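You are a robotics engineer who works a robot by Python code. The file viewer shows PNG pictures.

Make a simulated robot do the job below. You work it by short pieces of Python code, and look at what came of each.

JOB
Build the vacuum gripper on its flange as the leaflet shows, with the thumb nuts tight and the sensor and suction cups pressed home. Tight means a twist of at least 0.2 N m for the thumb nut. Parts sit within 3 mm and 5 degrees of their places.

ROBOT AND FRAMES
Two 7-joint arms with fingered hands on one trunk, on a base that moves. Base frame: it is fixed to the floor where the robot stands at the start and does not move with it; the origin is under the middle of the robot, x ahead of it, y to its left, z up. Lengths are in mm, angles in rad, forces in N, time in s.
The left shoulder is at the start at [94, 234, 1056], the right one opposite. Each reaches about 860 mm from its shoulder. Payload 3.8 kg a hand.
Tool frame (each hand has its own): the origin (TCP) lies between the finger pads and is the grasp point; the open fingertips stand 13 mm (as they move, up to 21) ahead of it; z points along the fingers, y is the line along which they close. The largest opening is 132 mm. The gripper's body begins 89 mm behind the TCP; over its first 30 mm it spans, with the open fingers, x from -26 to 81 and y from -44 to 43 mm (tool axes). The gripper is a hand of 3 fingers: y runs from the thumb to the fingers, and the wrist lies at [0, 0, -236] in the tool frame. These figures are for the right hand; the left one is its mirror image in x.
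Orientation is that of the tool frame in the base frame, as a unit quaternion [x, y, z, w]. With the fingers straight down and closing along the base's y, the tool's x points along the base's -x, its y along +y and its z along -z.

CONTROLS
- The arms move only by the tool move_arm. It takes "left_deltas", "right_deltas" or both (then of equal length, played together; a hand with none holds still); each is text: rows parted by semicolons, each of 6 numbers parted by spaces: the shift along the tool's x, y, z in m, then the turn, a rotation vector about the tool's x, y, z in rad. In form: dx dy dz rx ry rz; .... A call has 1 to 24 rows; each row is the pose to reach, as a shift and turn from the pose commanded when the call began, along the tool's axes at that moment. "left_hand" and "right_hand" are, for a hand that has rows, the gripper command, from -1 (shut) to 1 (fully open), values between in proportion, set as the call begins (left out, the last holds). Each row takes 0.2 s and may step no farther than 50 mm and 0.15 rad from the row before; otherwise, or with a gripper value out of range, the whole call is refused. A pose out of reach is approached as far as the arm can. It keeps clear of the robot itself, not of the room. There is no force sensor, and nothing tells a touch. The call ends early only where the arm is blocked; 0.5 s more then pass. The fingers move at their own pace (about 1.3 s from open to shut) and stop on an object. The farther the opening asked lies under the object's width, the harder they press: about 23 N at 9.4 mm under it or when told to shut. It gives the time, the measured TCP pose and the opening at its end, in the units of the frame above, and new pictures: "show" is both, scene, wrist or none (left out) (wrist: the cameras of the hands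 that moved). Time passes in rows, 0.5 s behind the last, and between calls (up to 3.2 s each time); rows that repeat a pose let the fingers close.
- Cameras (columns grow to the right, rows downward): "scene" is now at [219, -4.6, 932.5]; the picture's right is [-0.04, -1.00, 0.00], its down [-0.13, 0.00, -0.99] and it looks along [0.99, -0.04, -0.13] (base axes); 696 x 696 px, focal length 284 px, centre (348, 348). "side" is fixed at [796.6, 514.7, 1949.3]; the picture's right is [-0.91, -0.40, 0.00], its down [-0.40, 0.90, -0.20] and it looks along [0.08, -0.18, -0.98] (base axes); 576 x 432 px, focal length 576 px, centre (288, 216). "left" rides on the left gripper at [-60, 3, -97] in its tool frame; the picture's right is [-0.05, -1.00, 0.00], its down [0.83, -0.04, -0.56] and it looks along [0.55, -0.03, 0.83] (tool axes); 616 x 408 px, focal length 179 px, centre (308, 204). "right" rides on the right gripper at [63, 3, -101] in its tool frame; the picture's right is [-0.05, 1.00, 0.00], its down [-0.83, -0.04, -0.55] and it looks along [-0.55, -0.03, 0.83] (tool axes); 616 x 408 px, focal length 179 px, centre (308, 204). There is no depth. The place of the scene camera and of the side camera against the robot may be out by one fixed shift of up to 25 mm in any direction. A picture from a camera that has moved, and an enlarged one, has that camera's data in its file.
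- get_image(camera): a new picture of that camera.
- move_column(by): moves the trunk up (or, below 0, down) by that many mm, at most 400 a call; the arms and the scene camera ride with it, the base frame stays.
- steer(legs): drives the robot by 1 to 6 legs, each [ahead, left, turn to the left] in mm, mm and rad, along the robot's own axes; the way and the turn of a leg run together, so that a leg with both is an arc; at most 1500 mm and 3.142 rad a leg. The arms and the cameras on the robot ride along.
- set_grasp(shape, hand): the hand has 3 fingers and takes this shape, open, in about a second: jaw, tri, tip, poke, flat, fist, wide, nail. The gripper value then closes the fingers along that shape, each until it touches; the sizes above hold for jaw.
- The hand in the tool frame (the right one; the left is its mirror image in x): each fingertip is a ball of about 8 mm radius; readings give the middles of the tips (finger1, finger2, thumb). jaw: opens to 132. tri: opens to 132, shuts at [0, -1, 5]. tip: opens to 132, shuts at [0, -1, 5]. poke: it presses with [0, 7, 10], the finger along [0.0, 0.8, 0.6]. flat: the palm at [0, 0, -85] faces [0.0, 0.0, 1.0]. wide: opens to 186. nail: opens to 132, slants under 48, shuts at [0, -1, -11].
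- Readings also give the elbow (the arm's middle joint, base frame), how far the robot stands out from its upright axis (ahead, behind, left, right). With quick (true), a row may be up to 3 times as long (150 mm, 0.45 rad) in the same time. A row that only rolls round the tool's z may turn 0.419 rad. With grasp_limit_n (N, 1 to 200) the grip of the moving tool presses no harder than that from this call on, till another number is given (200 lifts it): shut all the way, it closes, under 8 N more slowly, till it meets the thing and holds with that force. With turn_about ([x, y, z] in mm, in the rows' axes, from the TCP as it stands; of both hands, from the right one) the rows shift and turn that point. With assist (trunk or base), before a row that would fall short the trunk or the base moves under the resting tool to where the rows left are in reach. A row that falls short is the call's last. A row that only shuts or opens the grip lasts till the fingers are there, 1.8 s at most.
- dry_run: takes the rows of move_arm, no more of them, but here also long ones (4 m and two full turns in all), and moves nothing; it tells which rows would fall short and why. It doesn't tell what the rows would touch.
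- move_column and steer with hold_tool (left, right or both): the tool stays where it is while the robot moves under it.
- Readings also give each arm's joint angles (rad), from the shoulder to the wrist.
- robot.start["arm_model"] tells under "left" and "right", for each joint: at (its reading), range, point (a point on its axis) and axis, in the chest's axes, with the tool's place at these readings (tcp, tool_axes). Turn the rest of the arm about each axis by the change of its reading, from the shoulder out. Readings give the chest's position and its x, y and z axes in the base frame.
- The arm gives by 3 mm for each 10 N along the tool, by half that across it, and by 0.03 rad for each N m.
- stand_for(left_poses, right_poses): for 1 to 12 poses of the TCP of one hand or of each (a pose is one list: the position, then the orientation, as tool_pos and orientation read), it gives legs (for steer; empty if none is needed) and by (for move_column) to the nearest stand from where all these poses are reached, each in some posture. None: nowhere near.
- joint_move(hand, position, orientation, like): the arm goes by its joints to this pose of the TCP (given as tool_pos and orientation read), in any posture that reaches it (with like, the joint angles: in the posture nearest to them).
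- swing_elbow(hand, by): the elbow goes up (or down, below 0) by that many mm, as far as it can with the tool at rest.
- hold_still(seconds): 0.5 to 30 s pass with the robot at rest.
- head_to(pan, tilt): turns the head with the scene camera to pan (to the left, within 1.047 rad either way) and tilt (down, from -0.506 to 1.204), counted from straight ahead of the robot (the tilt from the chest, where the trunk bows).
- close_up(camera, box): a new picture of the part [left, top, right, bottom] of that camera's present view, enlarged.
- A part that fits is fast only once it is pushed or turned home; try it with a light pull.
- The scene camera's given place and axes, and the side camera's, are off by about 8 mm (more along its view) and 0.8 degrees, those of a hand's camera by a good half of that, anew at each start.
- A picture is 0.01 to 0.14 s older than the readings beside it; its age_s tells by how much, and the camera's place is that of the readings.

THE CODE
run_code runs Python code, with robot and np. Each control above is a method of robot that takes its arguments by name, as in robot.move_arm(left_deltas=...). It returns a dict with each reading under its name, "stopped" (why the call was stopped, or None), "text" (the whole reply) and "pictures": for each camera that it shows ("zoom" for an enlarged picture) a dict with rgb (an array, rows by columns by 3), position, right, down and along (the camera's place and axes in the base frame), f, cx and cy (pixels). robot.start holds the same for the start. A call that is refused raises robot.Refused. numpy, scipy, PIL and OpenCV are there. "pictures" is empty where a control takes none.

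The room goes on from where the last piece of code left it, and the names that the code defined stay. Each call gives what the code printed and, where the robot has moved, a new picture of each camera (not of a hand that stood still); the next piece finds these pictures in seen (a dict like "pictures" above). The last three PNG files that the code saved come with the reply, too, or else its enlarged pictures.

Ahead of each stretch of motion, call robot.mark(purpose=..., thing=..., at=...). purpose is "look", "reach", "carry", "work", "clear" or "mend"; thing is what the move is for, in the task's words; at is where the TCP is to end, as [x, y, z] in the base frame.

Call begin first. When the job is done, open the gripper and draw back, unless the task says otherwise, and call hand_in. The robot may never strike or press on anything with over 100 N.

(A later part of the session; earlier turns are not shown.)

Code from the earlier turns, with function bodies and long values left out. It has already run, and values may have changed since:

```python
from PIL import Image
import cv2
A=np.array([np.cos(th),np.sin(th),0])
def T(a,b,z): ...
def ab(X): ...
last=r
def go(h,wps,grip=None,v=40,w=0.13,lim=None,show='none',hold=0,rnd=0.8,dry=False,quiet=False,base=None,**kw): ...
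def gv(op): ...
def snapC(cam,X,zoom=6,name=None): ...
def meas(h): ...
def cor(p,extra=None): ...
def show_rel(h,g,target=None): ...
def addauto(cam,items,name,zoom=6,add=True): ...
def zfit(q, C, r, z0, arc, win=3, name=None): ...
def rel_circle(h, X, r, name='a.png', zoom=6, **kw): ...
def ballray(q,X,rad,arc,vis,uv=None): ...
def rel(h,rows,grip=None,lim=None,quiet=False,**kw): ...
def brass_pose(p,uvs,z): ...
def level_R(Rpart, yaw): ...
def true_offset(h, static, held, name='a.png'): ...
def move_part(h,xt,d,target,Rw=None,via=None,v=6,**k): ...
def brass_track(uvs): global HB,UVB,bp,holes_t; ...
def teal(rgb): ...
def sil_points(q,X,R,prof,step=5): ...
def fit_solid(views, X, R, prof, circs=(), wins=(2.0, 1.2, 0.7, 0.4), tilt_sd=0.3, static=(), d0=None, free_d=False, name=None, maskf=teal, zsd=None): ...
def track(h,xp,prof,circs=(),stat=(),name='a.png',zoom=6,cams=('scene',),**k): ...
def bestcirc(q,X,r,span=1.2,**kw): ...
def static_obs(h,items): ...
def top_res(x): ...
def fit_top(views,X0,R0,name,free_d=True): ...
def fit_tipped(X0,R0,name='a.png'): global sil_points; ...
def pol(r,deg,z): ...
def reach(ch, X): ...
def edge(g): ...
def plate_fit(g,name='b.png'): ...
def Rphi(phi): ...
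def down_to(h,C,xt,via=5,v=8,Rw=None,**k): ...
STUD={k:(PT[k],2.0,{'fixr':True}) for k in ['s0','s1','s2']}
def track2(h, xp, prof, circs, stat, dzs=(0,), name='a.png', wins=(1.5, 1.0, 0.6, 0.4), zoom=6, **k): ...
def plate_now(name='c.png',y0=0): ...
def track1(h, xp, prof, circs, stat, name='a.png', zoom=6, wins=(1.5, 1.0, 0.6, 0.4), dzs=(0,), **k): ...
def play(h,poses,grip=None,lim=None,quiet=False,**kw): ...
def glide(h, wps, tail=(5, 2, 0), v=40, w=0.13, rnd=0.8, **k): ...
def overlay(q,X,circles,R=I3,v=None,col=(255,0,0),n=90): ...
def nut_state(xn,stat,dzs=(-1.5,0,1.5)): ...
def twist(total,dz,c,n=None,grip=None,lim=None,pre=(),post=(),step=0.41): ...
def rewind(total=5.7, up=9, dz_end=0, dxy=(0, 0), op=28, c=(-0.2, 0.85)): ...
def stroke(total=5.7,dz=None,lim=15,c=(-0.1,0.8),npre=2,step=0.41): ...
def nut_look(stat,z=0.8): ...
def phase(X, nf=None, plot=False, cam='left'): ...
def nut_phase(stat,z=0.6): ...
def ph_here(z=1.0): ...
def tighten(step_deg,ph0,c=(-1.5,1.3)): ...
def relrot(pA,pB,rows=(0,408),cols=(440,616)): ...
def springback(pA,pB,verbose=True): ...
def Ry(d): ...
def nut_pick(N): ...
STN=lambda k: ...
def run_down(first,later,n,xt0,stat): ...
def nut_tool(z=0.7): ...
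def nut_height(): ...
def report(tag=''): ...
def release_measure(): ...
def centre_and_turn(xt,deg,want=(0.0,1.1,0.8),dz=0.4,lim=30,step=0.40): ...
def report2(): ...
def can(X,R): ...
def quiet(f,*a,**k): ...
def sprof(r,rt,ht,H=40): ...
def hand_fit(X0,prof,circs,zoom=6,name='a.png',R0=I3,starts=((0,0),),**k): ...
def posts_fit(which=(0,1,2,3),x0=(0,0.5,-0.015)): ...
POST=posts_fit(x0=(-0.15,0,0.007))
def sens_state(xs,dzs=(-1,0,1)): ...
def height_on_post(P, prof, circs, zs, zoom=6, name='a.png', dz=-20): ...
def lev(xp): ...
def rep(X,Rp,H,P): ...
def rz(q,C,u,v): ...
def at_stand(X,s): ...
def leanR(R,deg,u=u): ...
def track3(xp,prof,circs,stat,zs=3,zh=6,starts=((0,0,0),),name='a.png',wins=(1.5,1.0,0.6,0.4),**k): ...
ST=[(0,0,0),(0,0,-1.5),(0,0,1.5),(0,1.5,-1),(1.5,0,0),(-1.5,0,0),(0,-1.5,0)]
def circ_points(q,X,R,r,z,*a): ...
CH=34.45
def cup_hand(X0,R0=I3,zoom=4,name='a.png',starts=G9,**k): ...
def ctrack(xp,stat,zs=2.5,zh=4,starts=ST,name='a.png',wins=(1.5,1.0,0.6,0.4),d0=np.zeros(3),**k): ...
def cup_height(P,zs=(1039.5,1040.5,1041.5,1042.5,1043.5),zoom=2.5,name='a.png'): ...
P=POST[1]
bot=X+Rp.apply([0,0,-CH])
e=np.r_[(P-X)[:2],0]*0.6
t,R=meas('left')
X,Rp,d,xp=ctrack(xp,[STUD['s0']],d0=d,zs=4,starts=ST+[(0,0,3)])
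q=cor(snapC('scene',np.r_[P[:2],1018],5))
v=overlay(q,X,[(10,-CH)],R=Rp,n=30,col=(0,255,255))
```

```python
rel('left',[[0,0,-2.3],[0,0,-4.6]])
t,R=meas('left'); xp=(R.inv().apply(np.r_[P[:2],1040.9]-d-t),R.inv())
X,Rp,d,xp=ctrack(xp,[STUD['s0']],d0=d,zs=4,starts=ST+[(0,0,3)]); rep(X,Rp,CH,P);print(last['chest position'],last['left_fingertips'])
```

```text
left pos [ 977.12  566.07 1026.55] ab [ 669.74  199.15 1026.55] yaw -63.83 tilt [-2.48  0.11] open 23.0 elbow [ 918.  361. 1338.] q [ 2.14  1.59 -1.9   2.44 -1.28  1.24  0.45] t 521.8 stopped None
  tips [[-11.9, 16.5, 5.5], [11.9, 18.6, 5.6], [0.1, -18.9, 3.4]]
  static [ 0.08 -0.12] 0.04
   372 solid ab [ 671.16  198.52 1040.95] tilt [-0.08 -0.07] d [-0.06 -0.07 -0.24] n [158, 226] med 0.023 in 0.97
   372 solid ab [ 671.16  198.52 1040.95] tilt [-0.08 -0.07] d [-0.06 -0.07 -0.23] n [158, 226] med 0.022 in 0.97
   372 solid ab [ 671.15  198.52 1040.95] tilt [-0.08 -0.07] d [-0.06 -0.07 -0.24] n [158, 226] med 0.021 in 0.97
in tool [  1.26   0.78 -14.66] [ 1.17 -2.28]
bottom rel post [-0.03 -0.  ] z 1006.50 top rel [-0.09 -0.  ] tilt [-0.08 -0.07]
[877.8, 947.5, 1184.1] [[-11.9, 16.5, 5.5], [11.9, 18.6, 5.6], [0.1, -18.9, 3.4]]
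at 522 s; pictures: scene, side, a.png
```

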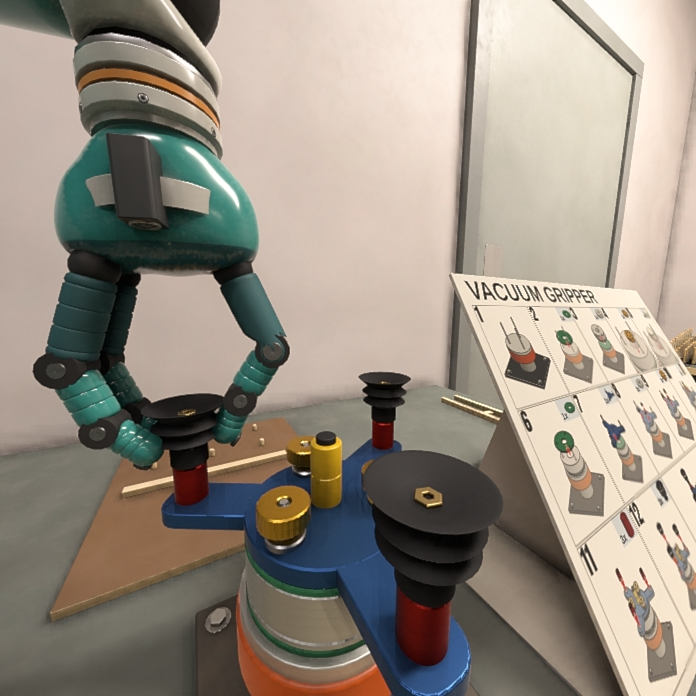

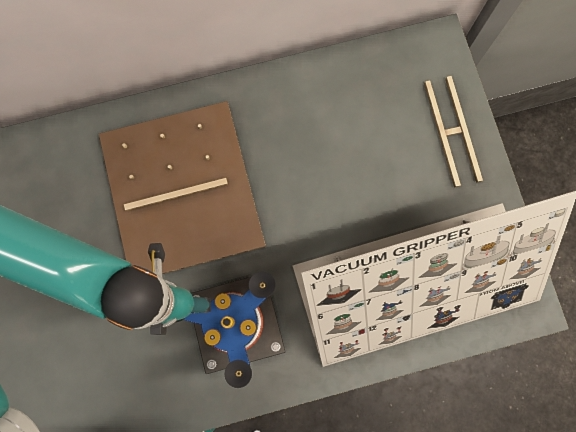

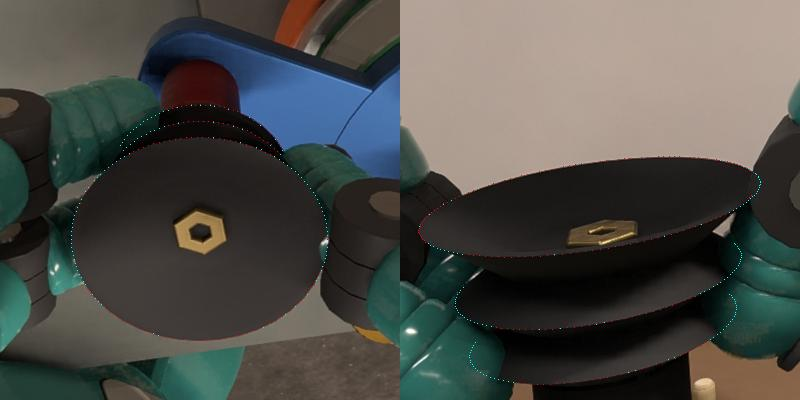

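```python
t,R=meas('left')
robot.mark(purpose='clear',thing='suction cup',at=[float(v) for v in T(760,390,1100)])
rel('left',[[0,0,0]]*2,grip=gv(54))
t2,R2=meas('left');print('spring',ab(t2)-ab(t))
X,xp=cup_hand(np.r_[P[:2],1040.9],tilt_sd=0.01,zsd=1.5,name='b.png')
```

```text
left pos [ 976.49  564.87 1029.15] ab [ 668.5   199.7  1029.15] yaw -63.79 tilt [-2.48  0.  ] open 53.8 elbow [ 924.  362. 1337.] q [ 2.14  1.6  -1.89  2.44 -1.27  1.24  0.45] t 523.1 stopped None
  tips [[-12.4, 35.8, 4.7], [13.1, 35.5, 4.7], [0.3, -35.1, 4.3]]
spring [-1.24  0.54  2.6 ]
solid ab [ 670.34  198.74 1041.06] tilt [-0.25  0.23] d [0. 0. 0.] n [222] med 0.023 in 0.96 
  in tool [  1.56   1.12 -11.94] n [ 1.41 -2.35]
at 523 s; pictures: scene, left, side, b.png
```

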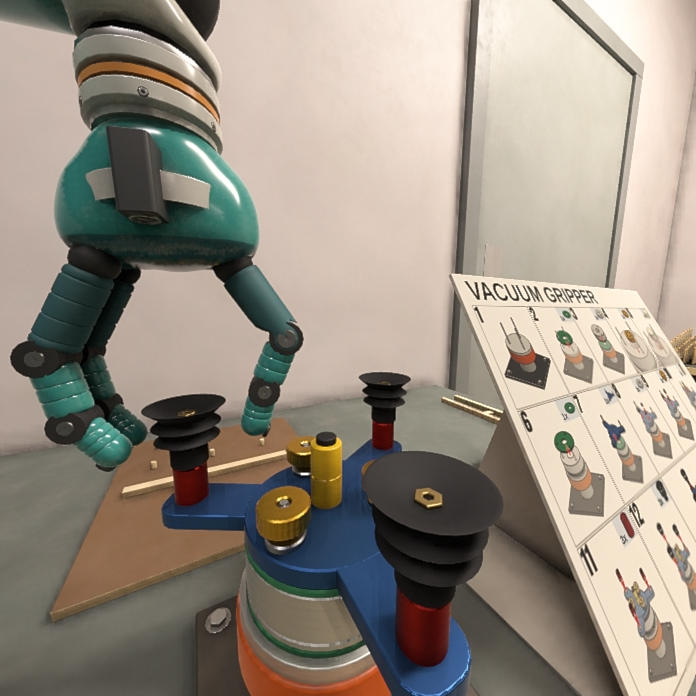

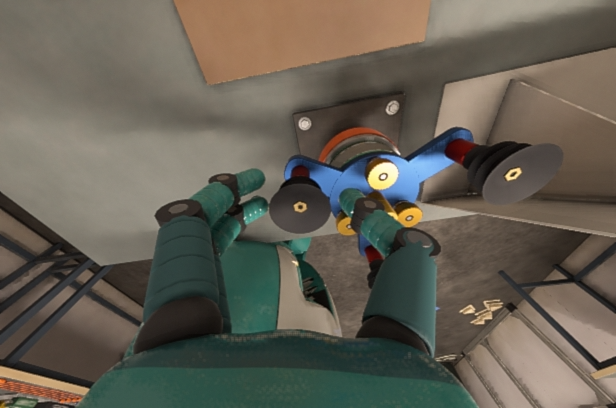

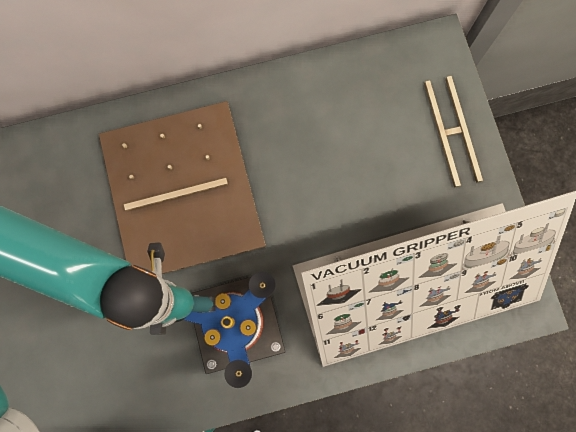

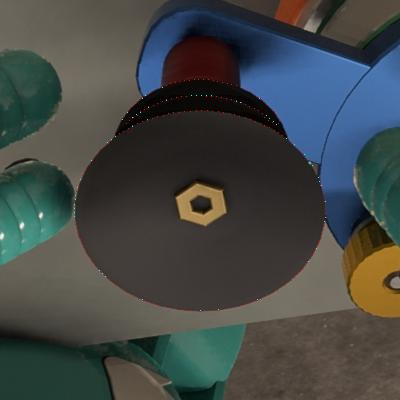

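```python
t,R=meas('left')
go('left',[(t+[0,0,48]+A*0.5,R),(T(700,290,1095),Rphi(12)),(T(760,400,1100),Rphi(12))],v=35,rnd=0.5)
ims=[]
for i,zm in ((1,4),(2,5),(3,2.5)):
    print('post',i);cup_height(POST[i],zoom=zm,name='tmp.png');ims.append(cv2.resize(np.array(Image.open('tmp.png')),(500,500),interpolation=cv2.INTER_AREA))
Image.fromarray(np.hstack(ims)).save('a.png')
r=robot.close_up(camera='side',box=[150,255,310,400]); Image.fromarray(r['pictures']['zoom']['rgb']).save('b.png')
r=robot.close_up(camera='side',box=[410,265,560,345]); Image.fromarray(r['pictures']['zoom']['rgb']).save('c.png')
```

```text
left pos [1173.85  468.24 1099.25] ab [ 762.81  398.18 1099.25] yaw -63.30 tilt [-0.25  0.02] open 53.8 elbow [1052.  339. 1285.] q [ 2.17  2.06 -1.82  2.02 -1.26  1.71 -0.31] t 525.5 stopped None
  err [ 1.06  3.17 -0.75] [0.02 0.25 0.2 ]
post 1
solid ab [ 671.11  198.54 1040.86] tilt [ 0.01 -0.02] d [0. 0. 0.] n [350] med 0.019 in 0.97
  free: bottom z 1006.41 rel [-0.14  0.  ]  on axis: bottom z 1006.41 side 0.14
post 2
solid ab [ 532.53  199.59 1040.8 ] tilt [-0.05 -0.09] d [0. 0. 0.] n [357] med 0.021 in 0.91
  free: bottom z 1006.35 rel [-0.11 -0.  ]  on axis: bottom z 1006.37 side 0.09
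post 3
solid ab [ 600.93   78.97 1040.89] tilt [ 0.06 -0.16] d [0. 0. 0.] n [368] med 0.033 in 0.90
  free: bottom z 1006.44 rel [-0.1  -0.17]  on axis: bottom z 1006.39 side 0.19
at 525 s; pictures: scene, left, side, a.png, b.png, c.png
```

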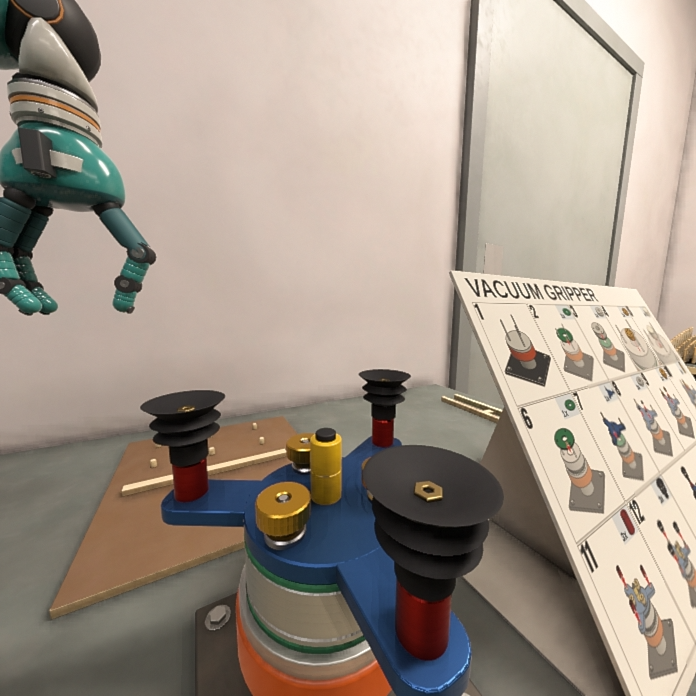

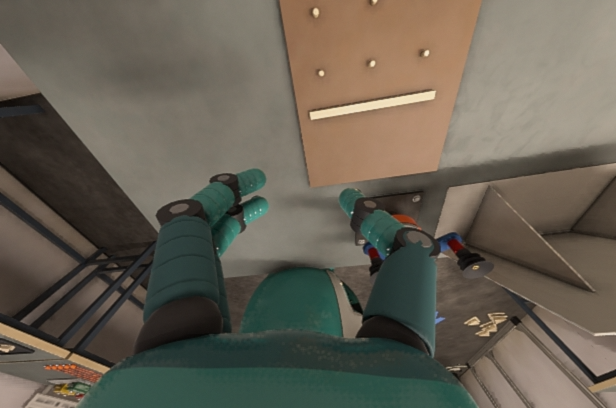

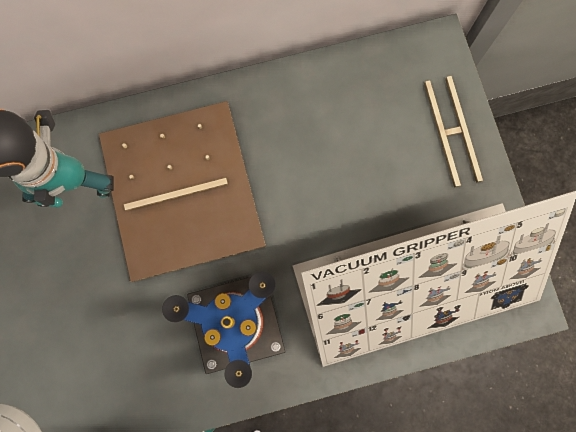

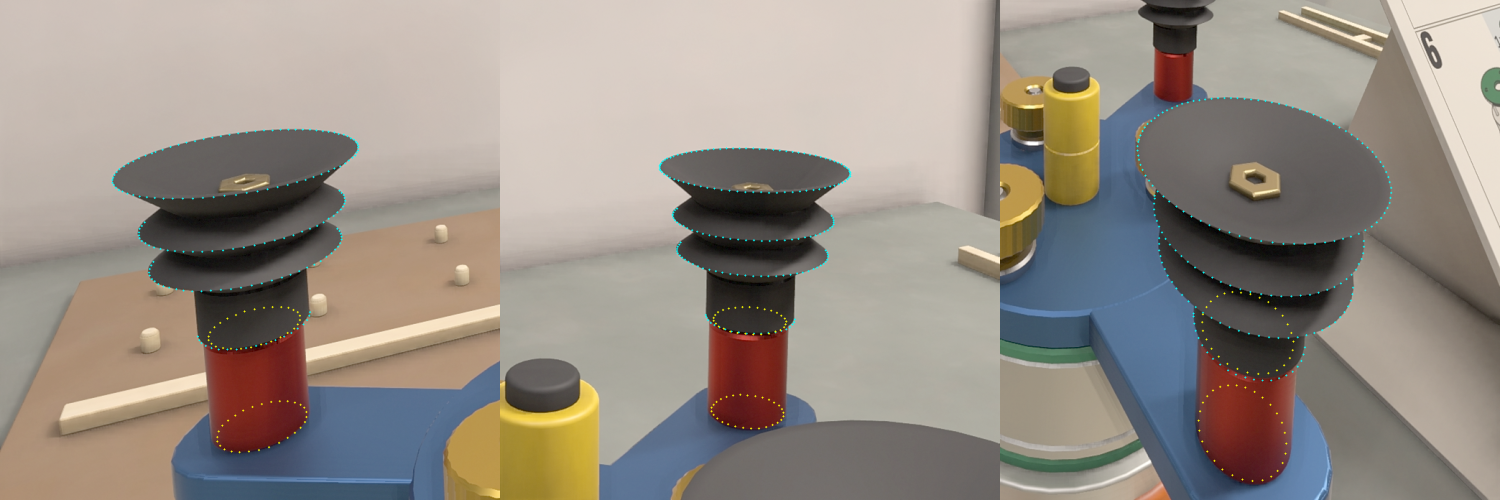

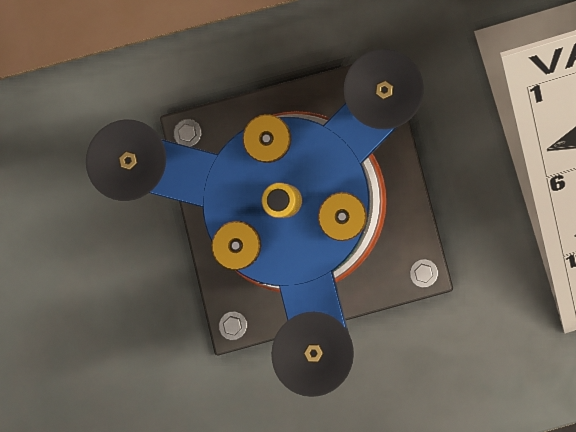

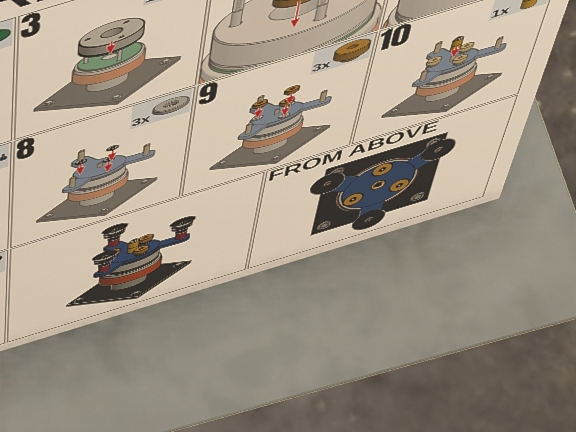

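```python
q=cor(snapC('scene',np.r_[POST[0][:2],1000],3.5));v=overlay(q,np.r_[POST[0][:2],983.7],[(9,0),(4.5,40.1)],n=30,col=(0,255,255))
for s in ('s0','s2'): v=overlay(q,STUD[s][0],[(2,0)],v=v,n=16)
Image.fromarray(v).save('a.png')
r=robot.close_up(camera='scene',box=[190,440,450,696]); Image.fromarray(r['pictures']['zoom']['rgb']).save('b.png')
print(last['right_opening'],last['left_opening'],ab(np.array(last['right_tool_pos'])))
```

```text
98.8 53.8 [ 430.58 -165.42 1193.6 ]
at 525 s; pictures: a.png, b.png
```

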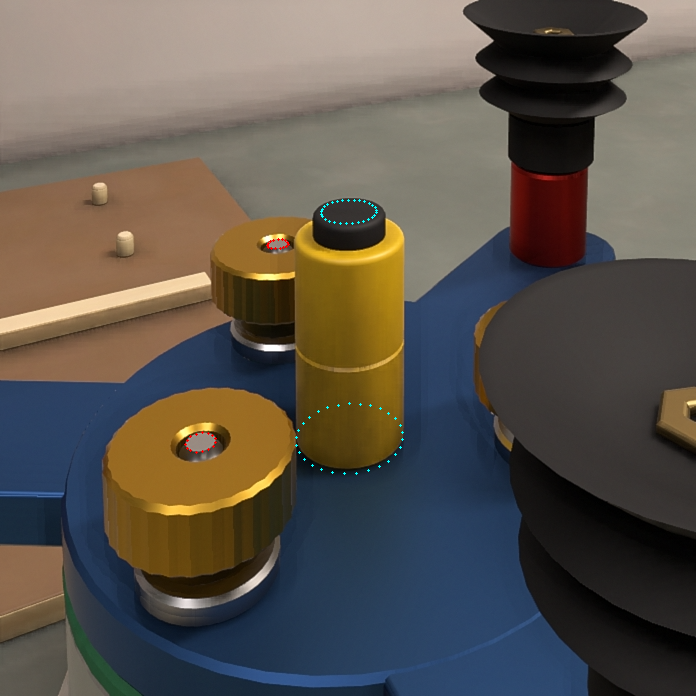

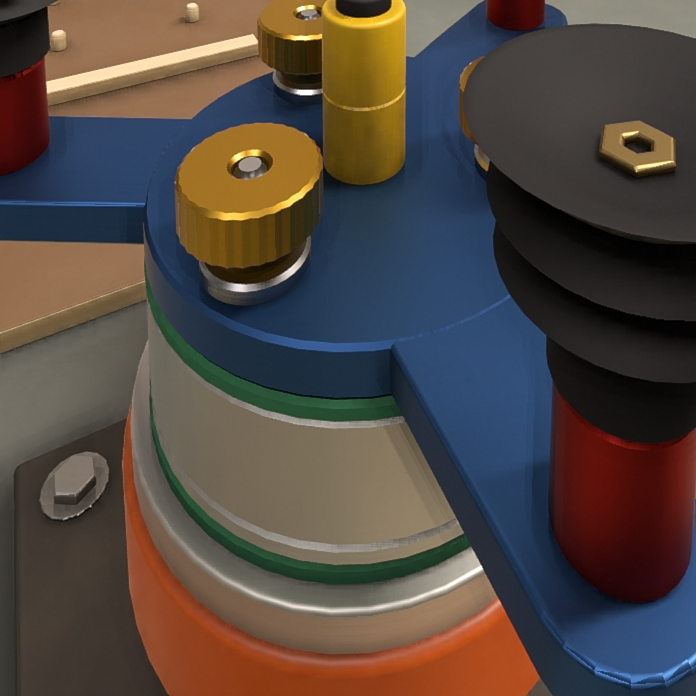

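Request:
hand_in()

```text
Handed in.
```

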